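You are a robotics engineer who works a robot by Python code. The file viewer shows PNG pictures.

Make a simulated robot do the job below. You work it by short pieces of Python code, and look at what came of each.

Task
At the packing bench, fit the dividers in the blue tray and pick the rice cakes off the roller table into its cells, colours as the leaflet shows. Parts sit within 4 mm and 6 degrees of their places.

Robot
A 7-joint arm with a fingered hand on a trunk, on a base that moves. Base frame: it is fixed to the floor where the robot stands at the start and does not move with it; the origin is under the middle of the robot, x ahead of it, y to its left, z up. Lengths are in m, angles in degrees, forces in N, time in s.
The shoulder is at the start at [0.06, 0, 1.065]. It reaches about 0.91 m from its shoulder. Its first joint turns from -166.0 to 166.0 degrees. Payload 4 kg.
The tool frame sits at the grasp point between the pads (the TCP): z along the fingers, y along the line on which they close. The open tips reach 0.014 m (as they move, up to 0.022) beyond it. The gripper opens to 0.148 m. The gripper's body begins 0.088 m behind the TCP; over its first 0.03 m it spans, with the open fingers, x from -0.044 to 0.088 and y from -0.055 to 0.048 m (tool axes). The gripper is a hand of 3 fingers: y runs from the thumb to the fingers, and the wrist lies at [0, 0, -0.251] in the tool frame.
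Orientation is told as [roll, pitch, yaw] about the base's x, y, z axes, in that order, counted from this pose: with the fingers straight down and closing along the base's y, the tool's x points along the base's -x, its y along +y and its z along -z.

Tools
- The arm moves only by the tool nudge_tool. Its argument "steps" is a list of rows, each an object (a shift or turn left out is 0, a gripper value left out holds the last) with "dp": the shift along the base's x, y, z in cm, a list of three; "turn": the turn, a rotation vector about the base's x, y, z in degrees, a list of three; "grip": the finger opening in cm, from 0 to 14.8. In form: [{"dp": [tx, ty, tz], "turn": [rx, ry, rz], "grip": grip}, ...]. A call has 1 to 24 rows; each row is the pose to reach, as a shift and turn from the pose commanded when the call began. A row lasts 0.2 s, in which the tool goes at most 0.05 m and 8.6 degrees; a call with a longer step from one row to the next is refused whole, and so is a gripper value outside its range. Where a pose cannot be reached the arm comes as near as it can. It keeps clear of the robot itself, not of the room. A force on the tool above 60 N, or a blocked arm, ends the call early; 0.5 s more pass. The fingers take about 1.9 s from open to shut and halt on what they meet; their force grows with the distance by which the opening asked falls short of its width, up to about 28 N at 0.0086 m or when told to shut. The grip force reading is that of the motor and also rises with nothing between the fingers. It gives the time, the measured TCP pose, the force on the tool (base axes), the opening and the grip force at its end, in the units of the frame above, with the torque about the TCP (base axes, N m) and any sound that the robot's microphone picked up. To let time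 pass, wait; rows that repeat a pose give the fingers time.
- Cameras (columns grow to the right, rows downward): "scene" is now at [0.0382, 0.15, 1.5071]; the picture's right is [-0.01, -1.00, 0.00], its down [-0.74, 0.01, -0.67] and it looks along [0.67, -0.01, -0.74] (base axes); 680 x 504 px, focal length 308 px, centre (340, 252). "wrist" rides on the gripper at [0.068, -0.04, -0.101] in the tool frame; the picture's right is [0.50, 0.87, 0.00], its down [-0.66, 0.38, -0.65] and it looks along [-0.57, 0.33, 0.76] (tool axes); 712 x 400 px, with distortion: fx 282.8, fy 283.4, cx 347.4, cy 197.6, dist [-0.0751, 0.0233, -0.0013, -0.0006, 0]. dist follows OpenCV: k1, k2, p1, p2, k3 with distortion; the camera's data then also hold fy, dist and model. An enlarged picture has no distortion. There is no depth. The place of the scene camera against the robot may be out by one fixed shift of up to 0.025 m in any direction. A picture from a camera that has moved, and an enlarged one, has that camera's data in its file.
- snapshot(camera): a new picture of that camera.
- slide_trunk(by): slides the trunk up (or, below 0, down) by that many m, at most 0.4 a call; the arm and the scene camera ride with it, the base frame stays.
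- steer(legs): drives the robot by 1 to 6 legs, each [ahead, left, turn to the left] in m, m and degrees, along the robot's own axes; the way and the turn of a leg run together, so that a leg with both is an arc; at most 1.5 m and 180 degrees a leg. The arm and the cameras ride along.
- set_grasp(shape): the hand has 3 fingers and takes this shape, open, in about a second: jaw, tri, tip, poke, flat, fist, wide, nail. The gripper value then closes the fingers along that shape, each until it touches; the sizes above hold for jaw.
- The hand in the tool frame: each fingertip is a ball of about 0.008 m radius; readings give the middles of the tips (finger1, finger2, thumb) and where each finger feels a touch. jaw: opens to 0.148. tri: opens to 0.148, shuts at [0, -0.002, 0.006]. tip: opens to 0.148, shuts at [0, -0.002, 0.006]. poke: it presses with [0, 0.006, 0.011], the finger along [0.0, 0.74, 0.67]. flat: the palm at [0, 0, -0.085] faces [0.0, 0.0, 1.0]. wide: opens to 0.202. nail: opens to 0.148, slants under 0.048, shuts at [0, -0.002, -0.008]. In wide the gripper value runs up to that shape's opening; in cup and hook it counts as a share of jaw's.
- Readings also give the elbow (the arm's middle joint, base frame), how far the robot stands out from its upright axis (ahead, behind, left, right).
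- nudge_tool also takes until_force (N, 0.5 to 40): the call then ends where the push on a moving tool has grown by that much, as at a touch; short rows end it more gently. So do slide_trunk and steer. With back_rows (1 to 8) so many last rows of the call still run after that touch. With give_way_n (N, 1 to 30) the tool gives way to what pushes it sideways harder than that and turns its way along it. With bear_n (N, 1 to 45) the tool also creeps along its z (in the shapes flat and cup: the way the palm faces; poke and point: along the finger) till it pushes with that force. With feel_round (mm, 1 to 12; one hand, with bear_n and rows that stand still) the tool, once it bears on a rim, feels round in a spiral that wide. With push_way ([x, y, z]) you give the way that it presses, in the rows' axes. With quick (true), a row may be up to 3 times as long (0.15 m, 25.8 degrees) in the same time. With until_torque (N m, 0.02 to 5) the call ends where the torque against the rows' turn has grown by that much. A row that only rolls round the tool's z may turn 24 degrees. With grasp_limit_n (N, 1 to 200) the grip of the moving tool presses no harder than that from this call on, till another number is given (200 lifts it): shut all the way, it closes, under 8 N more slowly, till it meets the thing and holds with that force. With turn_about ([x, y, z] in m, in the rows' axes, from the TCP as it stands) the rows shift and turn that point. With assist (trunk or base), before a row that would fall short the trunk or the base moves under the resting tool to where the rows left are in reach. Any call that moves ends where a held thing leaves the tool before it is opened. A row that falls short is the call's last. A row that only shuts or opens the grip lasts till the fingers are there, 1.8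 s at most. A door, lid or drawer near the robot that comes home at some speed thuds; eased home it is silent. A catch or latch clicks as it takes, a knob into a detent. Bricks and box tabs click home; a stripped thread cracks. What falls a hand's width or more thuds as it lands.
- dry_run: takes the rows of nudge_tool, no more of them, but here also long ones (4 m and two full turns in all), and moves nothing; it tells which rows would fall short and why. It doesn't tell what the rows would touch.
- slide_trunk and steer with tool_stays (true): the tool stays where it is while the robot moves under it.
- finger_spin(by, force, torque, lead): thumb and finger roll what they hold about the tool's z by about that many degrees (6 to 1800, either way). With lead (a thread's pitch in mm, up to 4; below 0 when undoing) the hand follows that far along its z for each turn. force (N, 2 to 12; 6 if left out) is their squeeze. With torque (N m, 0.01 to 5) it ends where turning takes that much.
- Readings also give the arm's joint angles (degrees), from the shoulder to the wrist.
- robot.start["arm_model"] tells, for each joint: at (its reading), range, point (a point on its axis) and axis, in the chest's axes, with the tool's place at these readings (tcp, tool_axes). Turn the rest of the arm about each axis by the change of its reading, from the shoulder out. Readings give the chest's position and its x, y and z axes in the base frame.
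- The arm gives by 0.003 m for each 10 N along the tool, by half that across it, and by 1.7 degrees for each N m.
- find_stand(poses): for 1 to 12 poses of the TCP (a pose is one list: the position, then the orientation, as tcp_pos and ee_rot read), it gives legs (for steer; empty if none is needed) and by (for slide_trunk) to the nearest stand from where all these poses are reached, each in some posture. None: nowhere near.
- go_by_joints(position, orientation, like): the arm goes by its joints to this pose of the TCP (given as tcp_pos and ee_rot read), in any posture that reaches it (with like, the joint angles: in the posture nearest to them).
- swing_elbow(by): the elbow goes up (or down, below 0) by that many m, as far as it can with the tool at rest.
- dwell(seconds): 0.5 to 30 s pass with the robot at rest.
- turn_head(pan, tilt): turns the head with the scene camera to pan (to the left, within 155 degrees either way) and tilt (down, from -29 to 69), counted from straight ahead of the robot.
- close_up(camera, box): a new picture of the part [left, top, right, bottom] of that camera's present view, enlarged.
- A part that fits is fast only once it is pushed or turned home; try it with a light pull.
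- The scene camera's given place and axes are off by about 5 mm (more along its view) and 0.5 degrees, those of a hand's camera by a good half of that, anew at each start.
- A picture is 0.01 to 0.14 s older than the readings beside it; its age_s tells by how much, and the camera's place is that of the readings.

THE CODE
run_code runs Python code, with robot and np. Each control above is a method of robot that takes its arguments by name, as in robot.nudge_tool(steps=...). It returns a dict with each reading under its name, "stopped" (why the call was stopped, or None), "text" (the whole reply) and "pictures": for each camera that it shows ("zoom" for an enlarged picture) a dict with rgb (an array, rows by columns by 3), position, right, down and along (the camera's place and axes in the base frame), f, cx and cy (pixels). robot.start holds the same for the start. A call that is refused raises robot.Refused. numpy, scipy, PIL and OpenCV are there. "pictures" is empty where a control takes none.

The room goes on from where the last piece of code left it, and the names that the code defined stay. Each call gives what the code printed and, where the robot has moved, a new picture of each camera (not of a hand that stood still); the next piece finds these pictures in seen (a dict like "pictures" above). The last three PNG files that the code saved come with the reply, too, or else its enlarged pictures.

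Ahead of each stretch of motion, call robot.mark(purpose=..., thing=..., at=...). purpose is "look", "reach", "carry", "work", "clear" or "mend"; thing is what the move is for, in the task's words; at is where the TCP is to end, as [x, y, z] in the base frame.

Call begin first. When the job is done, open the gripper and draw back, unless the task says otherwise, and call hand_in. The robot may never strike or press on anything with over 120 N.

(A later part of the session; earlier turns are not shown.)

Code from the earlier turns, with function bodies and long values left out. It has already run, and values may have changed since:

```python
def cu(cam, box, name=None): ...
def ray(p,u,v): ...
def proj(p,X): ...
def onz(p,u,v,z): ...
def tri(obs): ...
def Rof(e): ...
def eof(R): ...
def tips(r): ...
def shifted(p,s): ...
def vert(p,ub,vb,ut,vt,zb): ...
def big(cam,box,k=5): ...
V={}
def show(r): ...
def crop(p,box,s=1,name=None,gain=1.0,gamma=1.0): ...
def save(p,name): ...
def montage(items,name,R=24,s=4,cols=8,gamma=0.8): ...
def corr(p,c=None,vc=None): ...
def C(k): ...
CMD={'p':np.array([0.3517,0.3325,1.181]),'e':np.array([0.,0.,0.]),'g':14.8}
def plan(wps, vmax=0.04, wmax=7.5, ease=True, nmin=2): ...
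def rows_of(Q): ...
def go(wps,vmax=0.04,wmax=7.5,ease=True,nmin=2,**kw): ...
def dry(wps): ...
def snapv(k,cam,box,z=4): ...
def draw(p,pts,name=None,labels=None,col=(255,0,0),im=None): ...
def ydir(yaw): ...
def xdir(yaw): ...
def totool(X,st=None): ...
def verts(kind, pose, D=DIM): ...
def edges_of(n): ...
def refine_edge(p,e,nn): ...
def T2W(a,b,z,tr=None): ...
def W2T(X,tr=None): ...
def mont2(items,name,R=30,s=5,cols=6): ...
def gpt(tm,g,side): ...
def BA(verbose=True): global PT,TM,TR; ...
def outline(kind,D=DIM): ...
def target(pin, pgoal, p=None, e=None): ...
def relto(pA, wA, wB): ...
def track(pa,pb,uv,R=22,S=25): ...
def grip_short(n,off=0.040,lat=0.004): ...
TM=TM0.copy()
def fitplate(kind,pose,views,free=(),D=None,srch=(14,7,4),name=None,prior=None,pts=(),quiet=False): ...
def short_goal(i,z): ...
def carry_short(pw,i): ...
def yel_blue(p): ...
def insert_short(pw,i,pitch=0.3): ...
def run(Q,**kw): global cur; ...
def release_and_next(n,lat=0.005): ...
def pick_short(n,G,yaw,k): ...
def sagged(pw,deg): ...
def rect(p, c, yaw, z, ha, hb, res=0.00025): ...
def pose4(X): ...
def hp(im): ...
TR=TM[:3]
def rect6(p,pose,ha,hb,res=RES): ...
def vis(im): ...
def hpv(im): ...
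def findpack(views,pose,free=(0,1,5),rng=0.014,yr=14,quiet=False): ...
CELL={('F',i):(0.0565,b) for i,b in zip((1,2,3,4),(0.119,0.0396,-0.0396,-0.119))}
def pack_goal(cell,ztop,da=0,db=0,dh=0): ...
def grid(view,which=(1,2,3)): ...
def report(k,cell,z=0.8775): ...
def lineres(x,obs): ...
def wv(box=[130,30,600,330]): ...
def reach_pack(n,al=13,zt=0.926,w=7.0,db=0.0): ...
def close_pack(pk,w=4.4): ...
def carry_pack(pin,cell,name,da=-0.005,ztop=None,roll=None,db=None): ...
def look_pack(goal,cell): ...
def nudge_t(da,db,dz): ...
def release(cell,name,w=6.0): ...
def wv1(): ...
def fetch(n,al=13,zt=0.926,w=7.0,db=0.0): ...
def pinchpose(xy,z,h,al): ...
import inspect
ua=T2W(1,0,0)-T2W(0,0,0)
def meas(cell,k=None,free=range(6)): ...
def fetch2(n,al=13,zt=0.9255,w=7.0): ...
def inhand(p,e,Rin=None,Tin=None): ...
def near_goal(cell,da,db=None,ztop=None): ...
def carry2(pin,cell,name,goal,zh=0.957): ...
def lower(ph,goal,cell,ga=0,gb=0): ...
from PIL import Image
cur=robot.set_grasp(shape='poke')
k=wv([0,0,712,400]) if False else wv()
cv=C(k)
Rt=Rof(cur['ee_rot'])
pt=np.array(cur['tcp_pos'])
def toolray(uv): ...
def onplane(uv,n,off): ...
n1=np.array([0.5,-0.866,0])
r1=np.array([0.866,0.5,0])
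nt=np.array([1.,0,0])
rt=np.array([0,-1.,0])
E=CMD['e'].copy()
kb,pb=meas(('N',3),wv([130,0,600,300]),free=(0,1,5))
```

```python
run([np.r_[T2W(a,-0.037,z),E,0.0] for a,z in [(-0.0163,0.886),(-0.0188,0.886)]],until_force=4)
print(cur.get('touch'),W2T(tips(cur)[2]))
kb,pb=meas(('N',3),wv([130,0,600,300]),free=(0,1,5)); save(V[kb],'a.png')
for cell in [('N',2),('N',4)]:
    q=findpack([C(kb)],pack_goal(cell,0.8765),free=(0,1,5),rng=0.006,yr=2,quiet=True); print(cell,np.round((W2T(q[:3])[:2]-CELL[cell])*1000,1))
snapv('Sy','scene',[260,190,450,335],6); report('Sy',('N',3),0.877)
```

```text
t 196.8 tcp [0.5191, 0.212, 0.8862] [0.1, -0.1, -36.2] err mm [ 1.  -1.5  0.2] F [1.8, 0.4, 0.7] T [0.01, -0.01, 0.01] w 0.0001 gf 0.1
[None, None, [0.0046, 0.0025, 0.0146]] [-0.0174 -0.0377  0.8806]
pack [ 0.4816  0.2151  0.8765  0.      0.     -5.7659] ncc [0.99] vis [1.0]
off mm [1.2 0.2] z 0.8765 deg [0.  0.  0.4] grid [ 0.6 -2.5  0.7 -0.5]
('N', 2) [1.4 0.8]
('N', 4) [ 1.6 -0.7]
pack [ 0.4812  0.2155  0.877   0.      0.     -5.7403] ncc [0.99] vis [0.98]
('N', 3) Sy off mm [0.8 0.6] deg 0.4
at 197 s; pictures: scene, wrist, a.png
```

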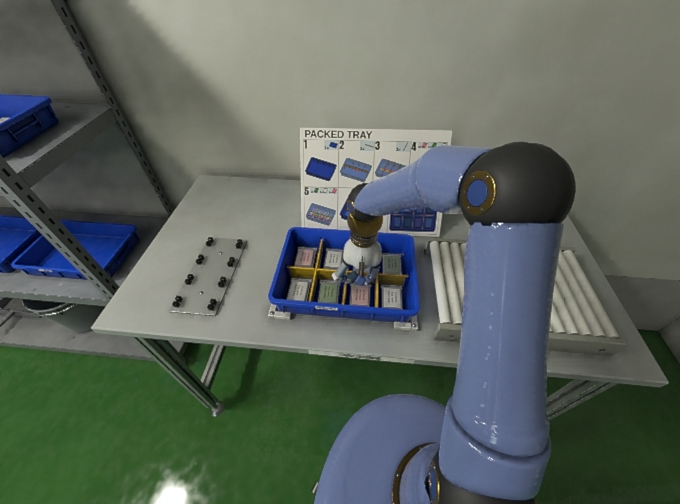

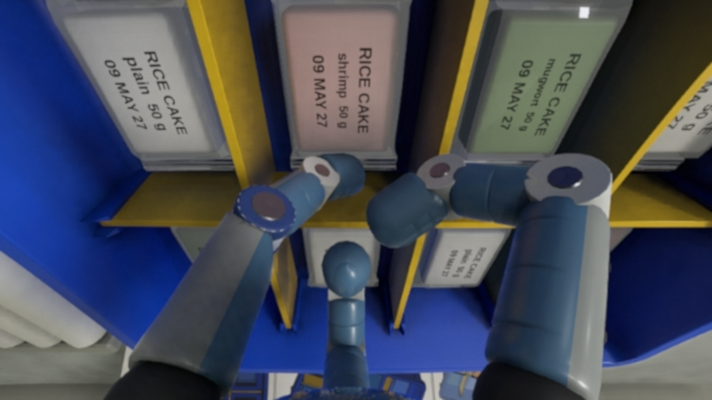

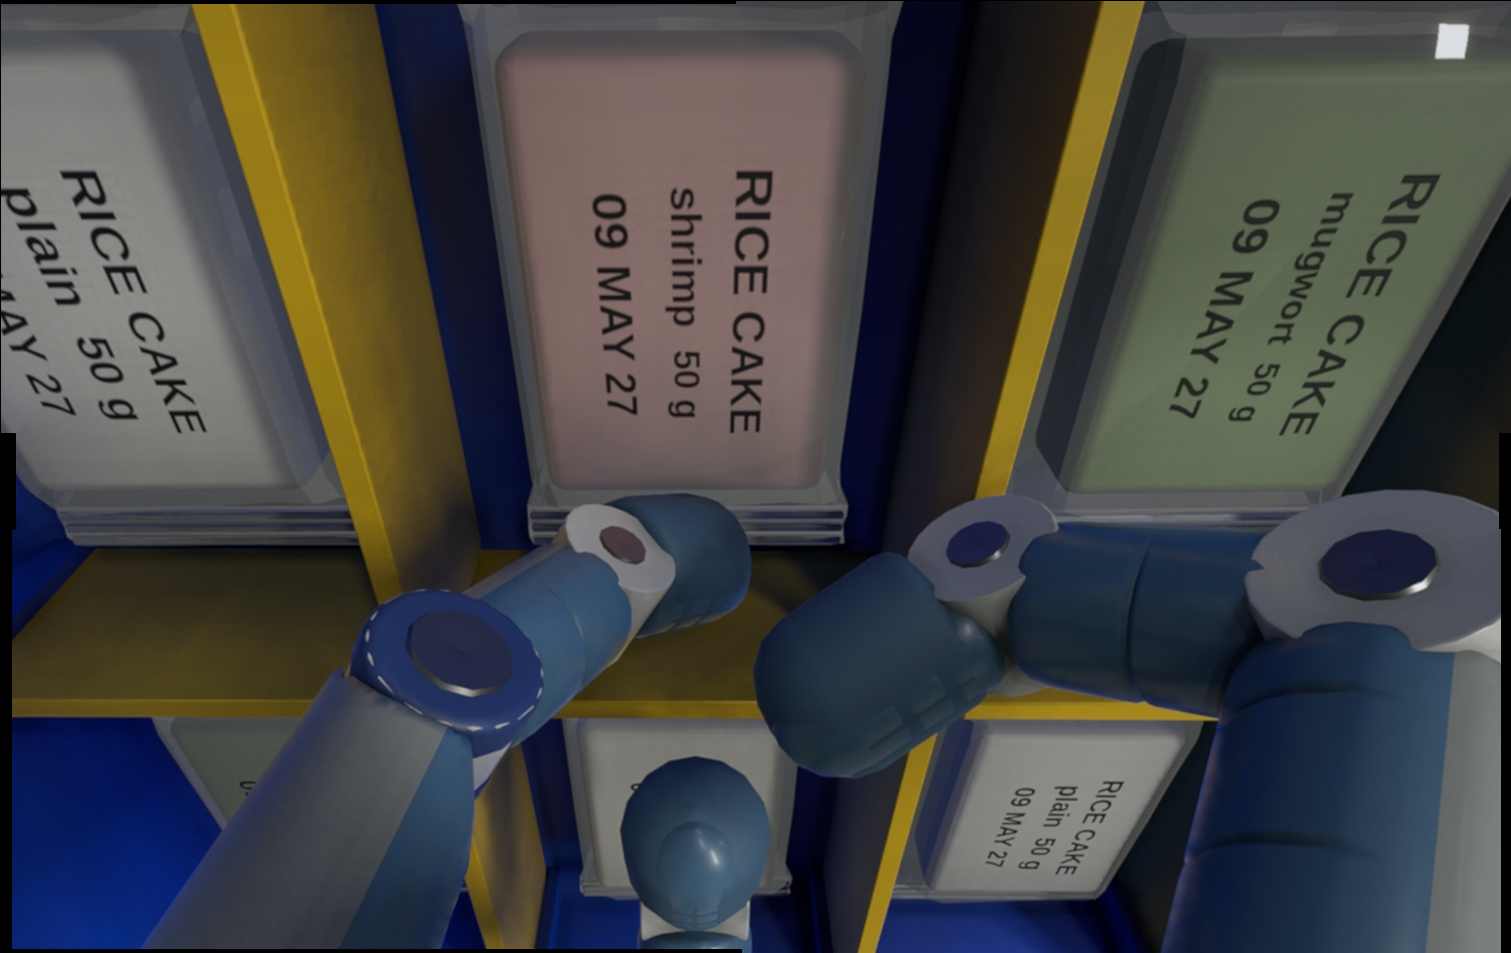

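```python
F=np.array([0.44,0.06,1.06])
robot.mark(purpose='clear',thing='blue tray',at=F.tolist())
Q=np.vstack([np.r_[T2W(-0.0165,-0.037,0.891),E,0],np.r_[T2W(-0.0175,-0.037,0.912),E,0],np.r_[T2W(-0.019,-0.038,0.948),E,0]])
keep=dict(CMD); CMD['p']=Q[-1,:3].copy()
Q2=plan([(T2W(-0.03,-0.06,1.0),E,None),(F,E,None)],vmax=0.042); CMD.update(keep)
run(np.vstack([Q,Q2]))
cur=robot.set_grasp(shape='jaw'); print(cur['width'],cur['shape'],cur['stopped'])
snapv('Sz','scene',[260,190,450,335],6); save(V['Sz'],'a.png')
for r in 'FN':
    for i in (1,2,3,4): report('Sz',(r,i),0.877)
print(grid(C('Sz')))
pL,_=fitplate('L',np.r_[TR[0],TR[1],0.8957,0,0,90+TR[2]],[C('Sz')],srch=(12,7,4),prior=[.01,.01,.00002,.02,.01,.05],quiet=True); print(pL)
for i in (1,2,3):
    pS,_=fitplate('S',short_goal(i,0.8957),[C('Sz')],srch=(12,7,4),prior=[.01,.01,.00002,.02,.01,.05],quiet=True); print(pS,W2T(pS[:3]))
```

```text
t 199.2 tcp [0.4398, 0.0593, 1.0604] [0.2, 0.0, -36.0] err mm [-0.2 -0.7  0.4] F [0.5, 0.7, -0.1] T [-0.01, 0.04, 0.07] w 0.0001 gf 0.1
0.1465 jaw None
pack [ 0.6087  0.3623  0.877   0.      0.     -5.9216] ncc [0.97] vis [1.0]
('F', 1) Sz off mm [-1.1  1.6] deg 0.2
pack [ 0.602   0.2822  0.877   0.      0.     -6.9007] ncc [0.97] vis [1.0]
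('F', 2) Sz off mm [0.7 0.6] deg -0.8
pack [ 0.592   0.2029  0.877   0.      0.     -5.9153] ncc [0.97] vis [1.0]
('F', 3) Sz off mm [-0.7 -0.1] deg 0.2
pack [ 0.583   0.123   0.877   0.      0.     -4.6619] ncc [0.97] vis [1.0]
('F', 4) Sz off mm [-1.1 -1. ] deg 1.5
pack [ 0.4964  0.3712  0.877   0.      0.     -6.2367] ncc [0.98] vis [1.0]
('N', 1) Sz off mm [-0.8 -1.6] deg -0.1
pack [ 0.4897  0.2942  0.877   0.      0.     -5.0444] ncc [0.98] vis [1.0]
('N', 2) Sz off mm [0.8 0.6] deg 1.1
pack [ 0.4812  0.2154  0.877   0.      0.     -5.7704] ncc [0.99] vis [0.98]
('N', 3) Sz off mm [0.8 0.5] deg 0.4
pack [ 0.4732  0.1362  0.877   0.      0.     -5.4663] ncc [0.98] vis [1.0]
('N', 4) Sz off mm [1.3 0.3] deg 0.7
[-0.6  0.9 -0.2 -0.4]
[ 0.5401  0.248   0.8957  0.0026  0.0018 83.8772]
[  0.5482   0.3281   0.8957  -3.8889   0.     174.1415] [-0.0012  0.0801  0.8957]
[  0.5406   0.2481   0.8957  -3.1544   0.0001 173.9108] [-0.0002 -0.0002  0.8957]
[  0.5323   0.1692   0.8957  -0.0019  -0.     173.8624] [ 0.0001 -0.0796  0.8957]
at 200 s; pictures: scene, wrist, a.png
```

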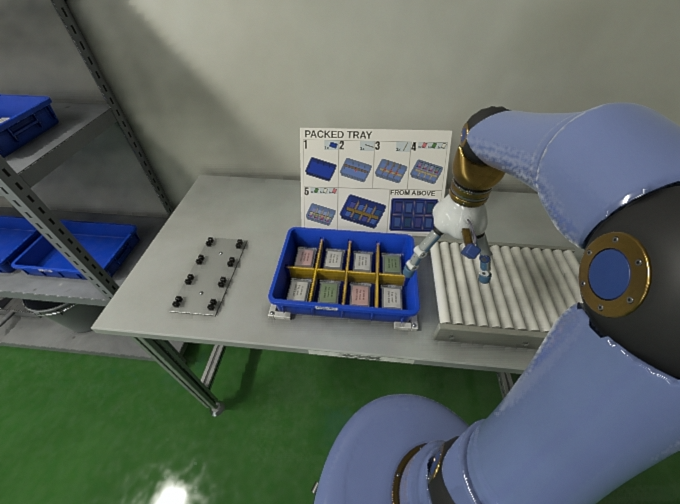

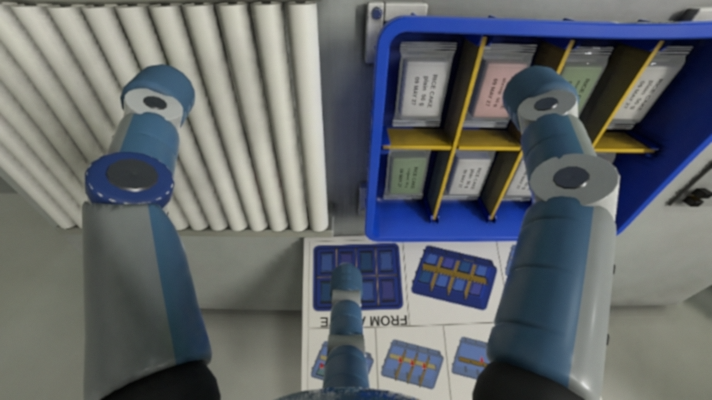

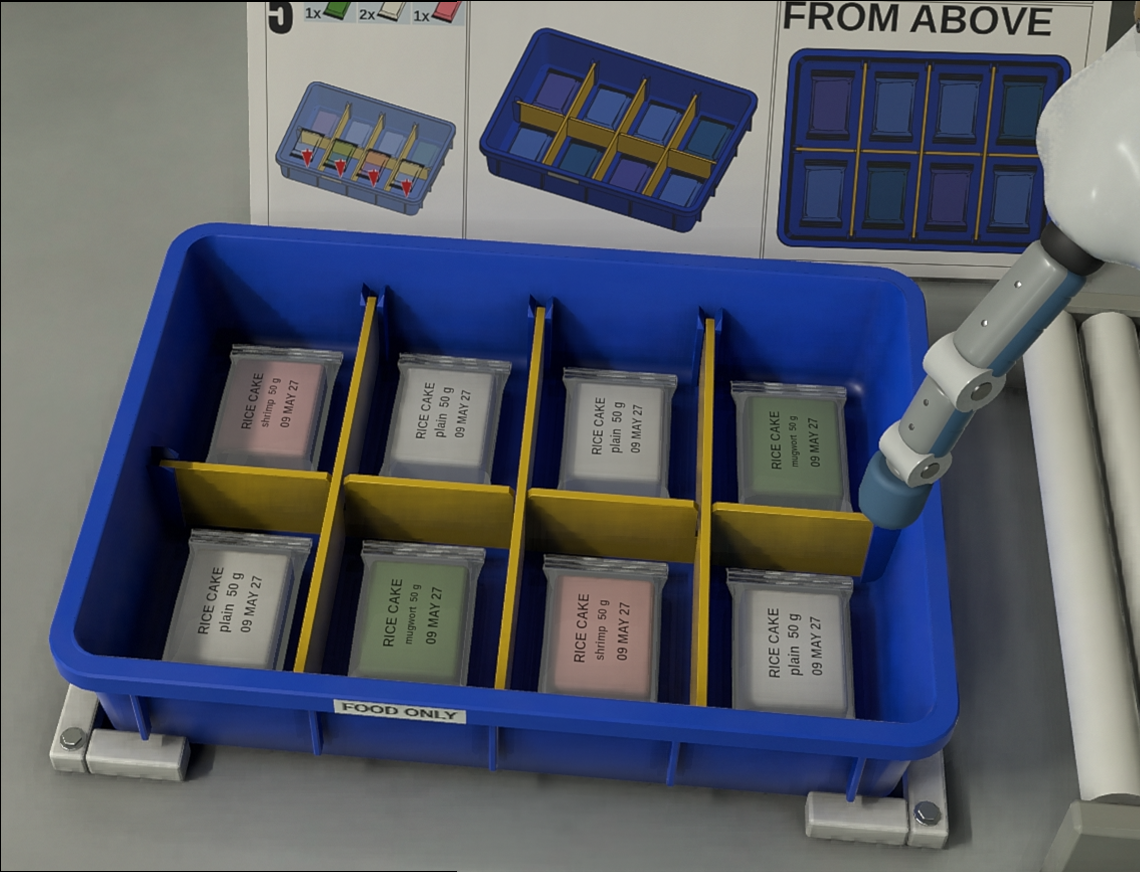

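```python
kz=wv([360,0,712,260]); save(V[kz],'a.png')
for i,keys in [(1,['W71','W76',kz]),(2,['W66','W76','W77']),(3,['W71','W77',kz])]:
    for kk in keys:
        try:
            pS,_=fitplate('S',short_goal(i,0.8957),[C(kk)],srch=(12,7,4),prior=[.01,.01,.00002,.02,.01,.05],quiet=True); print(i,kk,'lean',pS[3].round(1),'yaw',(pS[5]-180-TR[2]).round(1),'b off mm',((W2T(pS[:3])[1]-TM[5]*(2-i))*1000).round(1))
        except Exception as ex: print(i,kk,ex)
```

```text
1 W71 lean -0.0 yaw 0.0 b off mm 1.7
1 W76 lean -0.0 yaw -0.2 b off mm 0.5
1 W83 lean 0.0 yaw 0.0 b off mm -1.6
2 W66 lean -0.0 yaw 0.9 b off mm 2.1
2 W76 lean -0.0 yaw -0.2 b off mm -0.8
2 W77 lean -0.0 yaw -0.2 b off mm -0.7
3 W71 lean 0.0 yaw -0.6 b off mm -2.1
3 W77 lean 0.0 yaw 0.0 b off mm 0.0
3 W83 lean -0.0 yaw 0.0 b off mm 1.3
at 200 s; pictures: a.png
```

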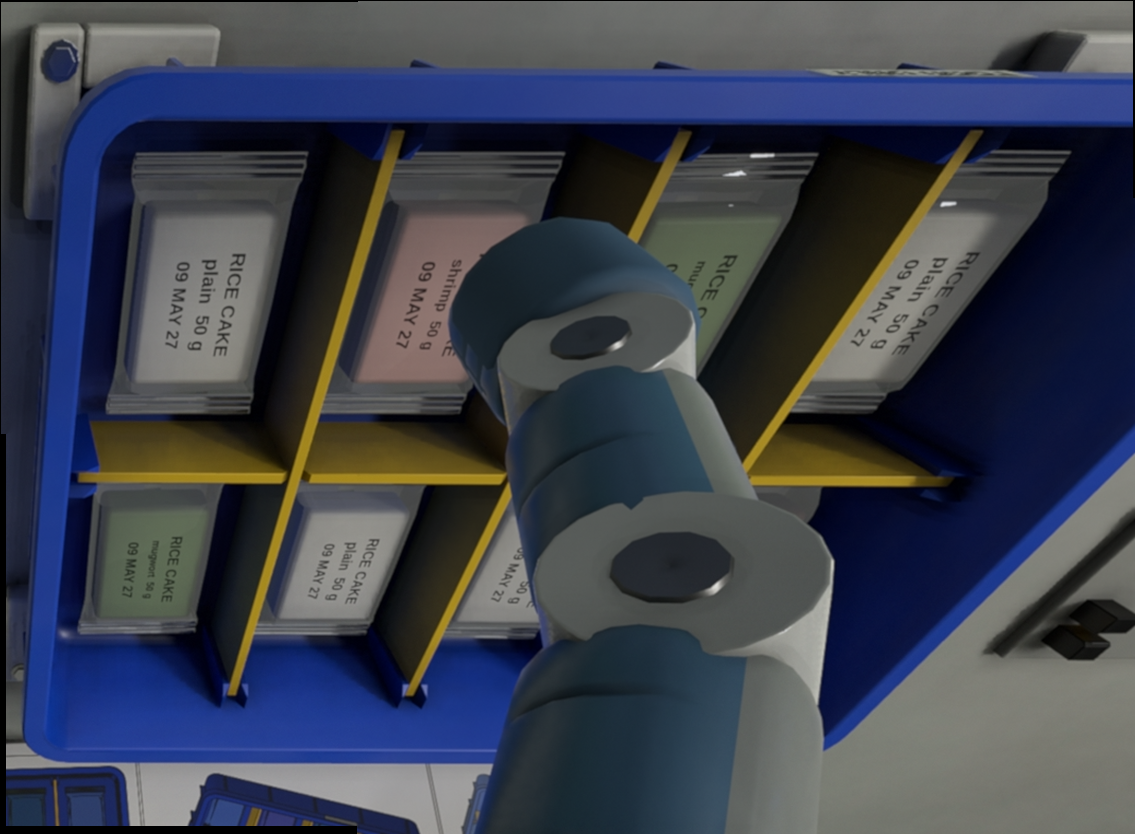

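```python
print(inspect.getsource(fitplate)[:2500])
for i,keys in [(1,['W70','W71','W72']),(2,['W73','W76','W77','W66','W67']),(3,['W71','W72','W81'])]:
    for kk in keys:
        try:
            pS,_=fitplate('S',short_goal(i,0.8957),[C(kk)],srch=(12,7,4),prior=[.01,.01,.00002,10,.01,.05],quiet=True); print(i,kk,'lean',pS[3].round(1),'yaw',(pS[5]-180-TR[2]).round(1),'b off mm',((W2T(pS[:3])[1]-TM[5]*(2-i))*1000).round(1))
        except Exception as ex: print(i,kk,ex)
```

```text
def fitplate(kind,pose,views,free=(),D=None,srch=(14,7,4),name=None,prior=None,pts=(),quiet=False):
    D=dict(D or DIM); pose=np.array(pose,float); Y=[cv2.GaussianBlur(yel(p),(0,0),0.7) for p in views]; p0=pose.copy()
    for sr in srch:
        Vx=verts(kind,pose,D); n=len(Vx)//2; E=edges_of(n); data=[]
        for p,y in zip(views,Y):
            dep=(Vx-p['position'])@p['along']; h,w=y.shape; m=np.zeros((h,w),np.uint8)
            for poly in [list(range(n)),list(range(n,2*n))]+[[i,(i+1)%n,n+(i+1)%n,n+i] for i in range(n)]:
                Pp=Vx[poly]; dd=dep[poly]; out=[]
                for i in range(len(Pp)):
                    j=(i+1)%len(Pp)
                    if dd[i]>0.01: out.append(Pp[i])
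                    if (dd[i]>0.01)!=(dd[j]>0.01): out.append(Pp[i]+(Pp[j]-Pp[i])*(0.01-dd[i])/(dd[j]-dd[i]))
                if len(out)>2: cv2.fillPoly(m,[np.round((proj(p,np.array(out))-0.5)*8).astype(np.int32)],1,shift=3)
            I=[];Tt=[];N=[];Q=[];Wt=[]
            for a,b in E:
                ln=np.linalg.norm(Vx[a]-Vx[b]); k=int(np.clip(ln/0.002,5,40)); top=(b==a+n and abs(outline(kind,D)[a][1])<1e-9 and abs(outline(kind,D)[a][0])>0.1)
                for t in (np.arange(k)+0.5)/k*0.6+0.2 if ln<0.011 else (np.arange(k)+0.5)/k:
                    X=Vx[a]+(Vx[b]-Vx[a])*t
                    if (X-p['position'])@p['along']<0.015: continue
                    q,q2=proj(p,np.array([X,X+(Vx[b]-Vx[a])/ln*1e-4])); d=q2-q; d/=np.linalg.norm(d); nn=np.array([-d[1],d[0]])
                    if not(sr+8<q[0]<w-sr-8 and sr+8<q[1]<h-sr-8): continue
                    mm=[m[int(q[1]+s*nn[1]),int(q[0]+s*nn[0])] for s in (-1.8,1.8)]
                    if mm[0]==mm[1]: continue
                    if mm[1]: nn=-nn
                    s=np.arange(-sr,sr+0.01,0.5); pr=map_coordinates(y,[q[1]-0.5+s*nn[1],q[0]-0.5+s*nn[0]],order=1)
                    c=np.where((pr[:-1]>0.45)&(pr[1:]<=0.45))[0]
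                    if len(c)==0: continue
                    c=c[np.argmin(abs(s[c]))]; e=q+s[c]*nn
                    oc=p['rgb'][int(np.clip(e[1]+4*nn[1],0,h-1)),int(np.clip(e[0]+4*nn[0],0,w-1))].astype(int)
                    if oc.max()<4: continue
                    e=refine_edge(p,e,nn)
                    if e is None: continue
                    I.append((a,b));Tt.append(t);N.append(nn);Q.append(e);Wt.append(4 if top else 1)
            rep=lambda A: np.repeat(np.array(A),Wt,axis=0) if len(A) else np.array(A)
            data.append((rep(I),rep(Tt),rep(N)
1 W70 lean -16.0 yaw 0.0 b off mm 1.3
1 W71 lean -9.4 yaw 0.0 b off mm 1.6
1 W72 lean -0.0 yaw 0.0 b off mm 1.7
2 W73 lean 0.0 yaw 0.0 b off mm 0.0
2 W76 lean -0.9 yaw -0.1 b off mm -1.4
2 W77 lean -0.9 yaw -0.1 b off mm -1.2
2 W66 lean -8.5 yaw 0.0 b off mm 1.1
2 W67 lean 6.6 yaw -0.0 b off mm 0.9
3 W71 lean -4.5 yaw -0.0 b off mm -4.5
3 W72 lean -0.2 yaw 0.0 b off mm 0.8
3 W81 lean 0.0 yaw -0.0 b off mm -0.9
at 200 s; pictures: none, as the robot has not moved
```

```python
def ona(view,uv,a0=-0.002):
    o=np.array(view['position']); d=np.array(view['along'])+np.array(view['right'])*(uv[0]-view['cx'])/view['f']+np.array(view['down'])*(uv[1]-view['cy'])/view['f']
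    t=(T2W(a0,0,0)-o)[:2]@ua[:2]/(d[:2]@ua[:2]); return W2T(o+t*d)
from PIL import ImageDraw
ims=[]
for kk in ['W58','W72']:
    v=C(kk); im=Image.fromarray(np.clip(255*(v['rgb']/255.)**0.6,0,255).astype(np.uint8)); 
    ims.append(np.array(im.crop((430,340,950,560)).resize((1560,660),Image.BICUBIC)))
Image.fromarray(np.vstack(ims)).save('a.png')
```

```text
at 200 s; pictures: a.png
```

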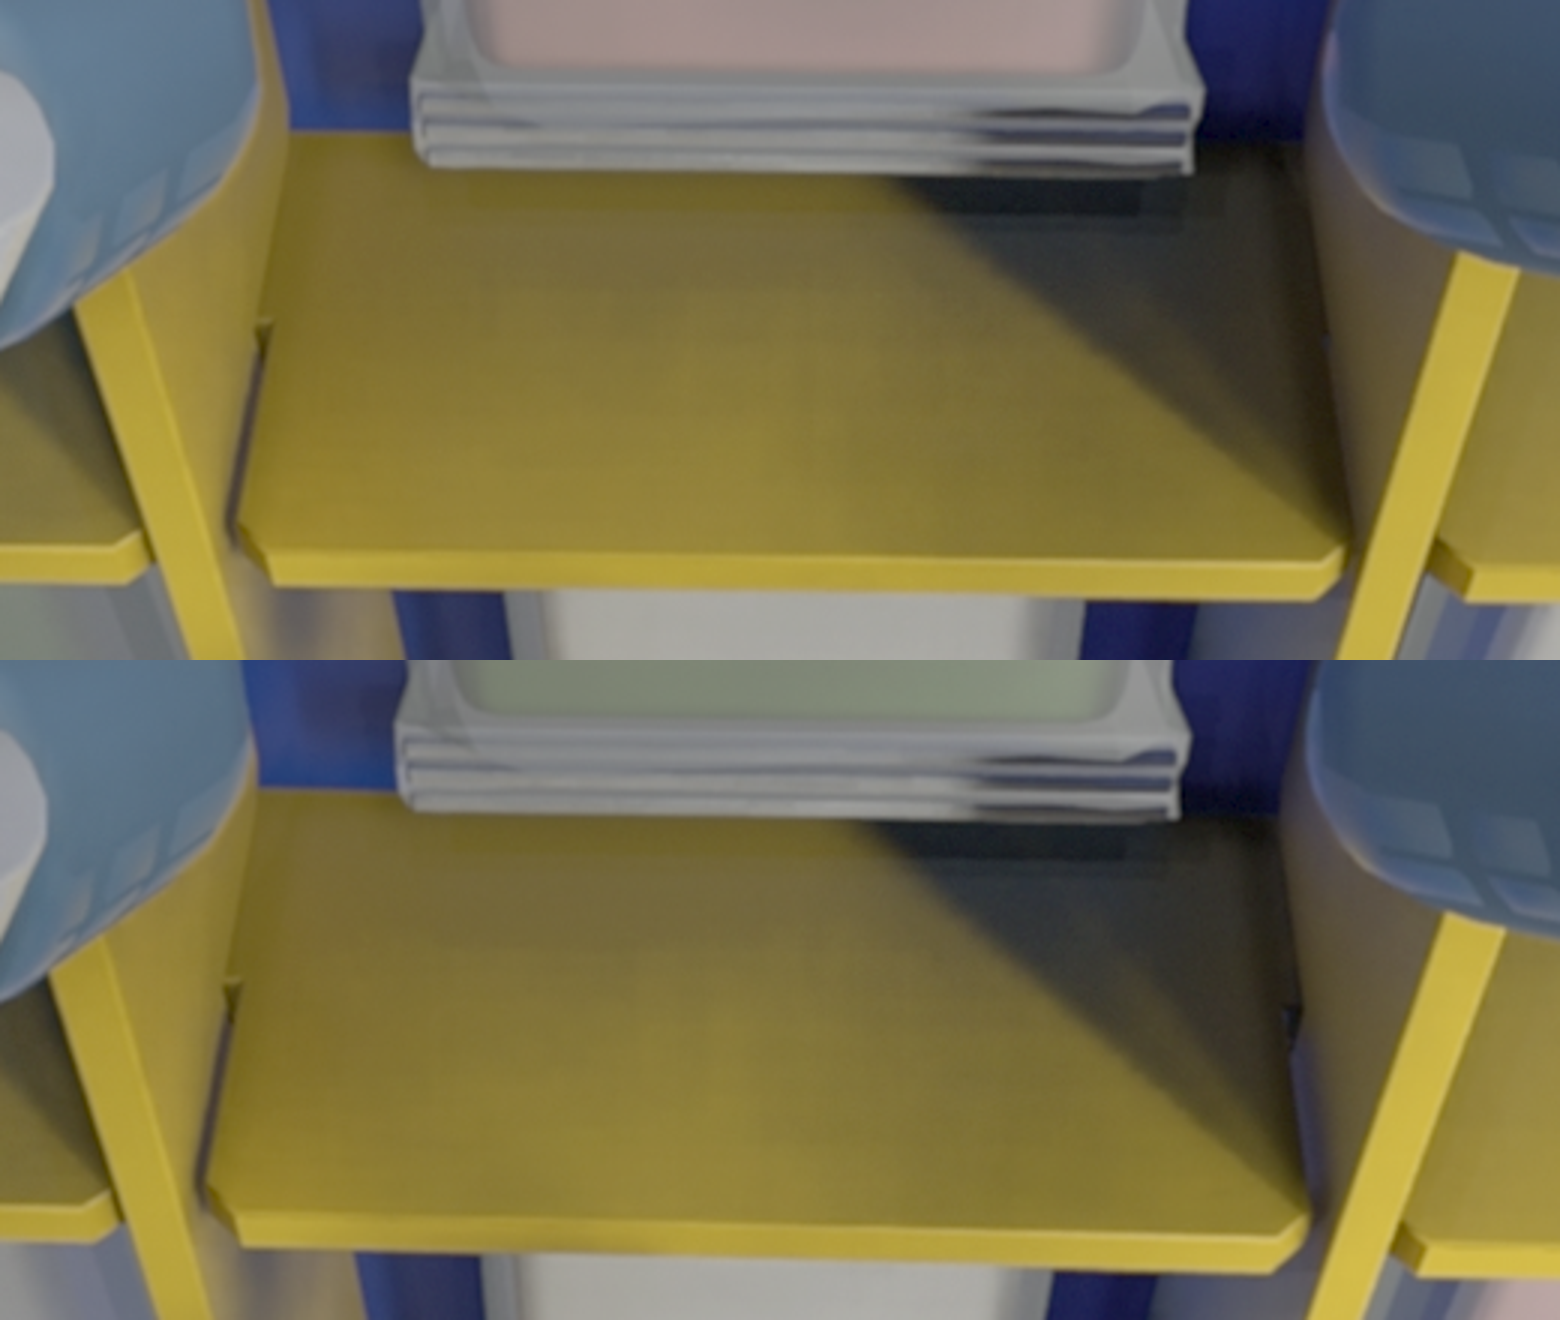

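```python
for nm,kk,f,t in [('S3','W58',(290,131),(207,547)),('S2','W58',(1305,143),(1372,562)),('S2','W72',(259,128),(178,550)),('S1','W72',(1281,158),(1340,580))]:
    A,B=[ona(C(kk),(430+u/3,340+v/3),-0.003) for u,v in (f,t)]; print(nm,A,B,'lean deg',round(np.degrees(np.arctan2(B[1]-A[1],B[2]-A[2])),1))
```

```text
S3 [-0.003  -0.0766  0.8557] [-0.003  -0.0768  0.895 ] lean deg -0.3
S2 [-0.003  -0.0006  0.8557] [-0.003  -0.0004  0.895 ] lean deg 0.3
S2 [-0.003   0.0024  0.8558] [-0.003   0.0024  0.8953] lean deg -0.0
S1 [-0.003   0.0796  0.856 ] [-0.003   0.0795  0.8954] lean deg -0.1
at 200 s; pictures: none, as the robot has not moved
```

Request:
hand_in()

```text
Handed in.
```

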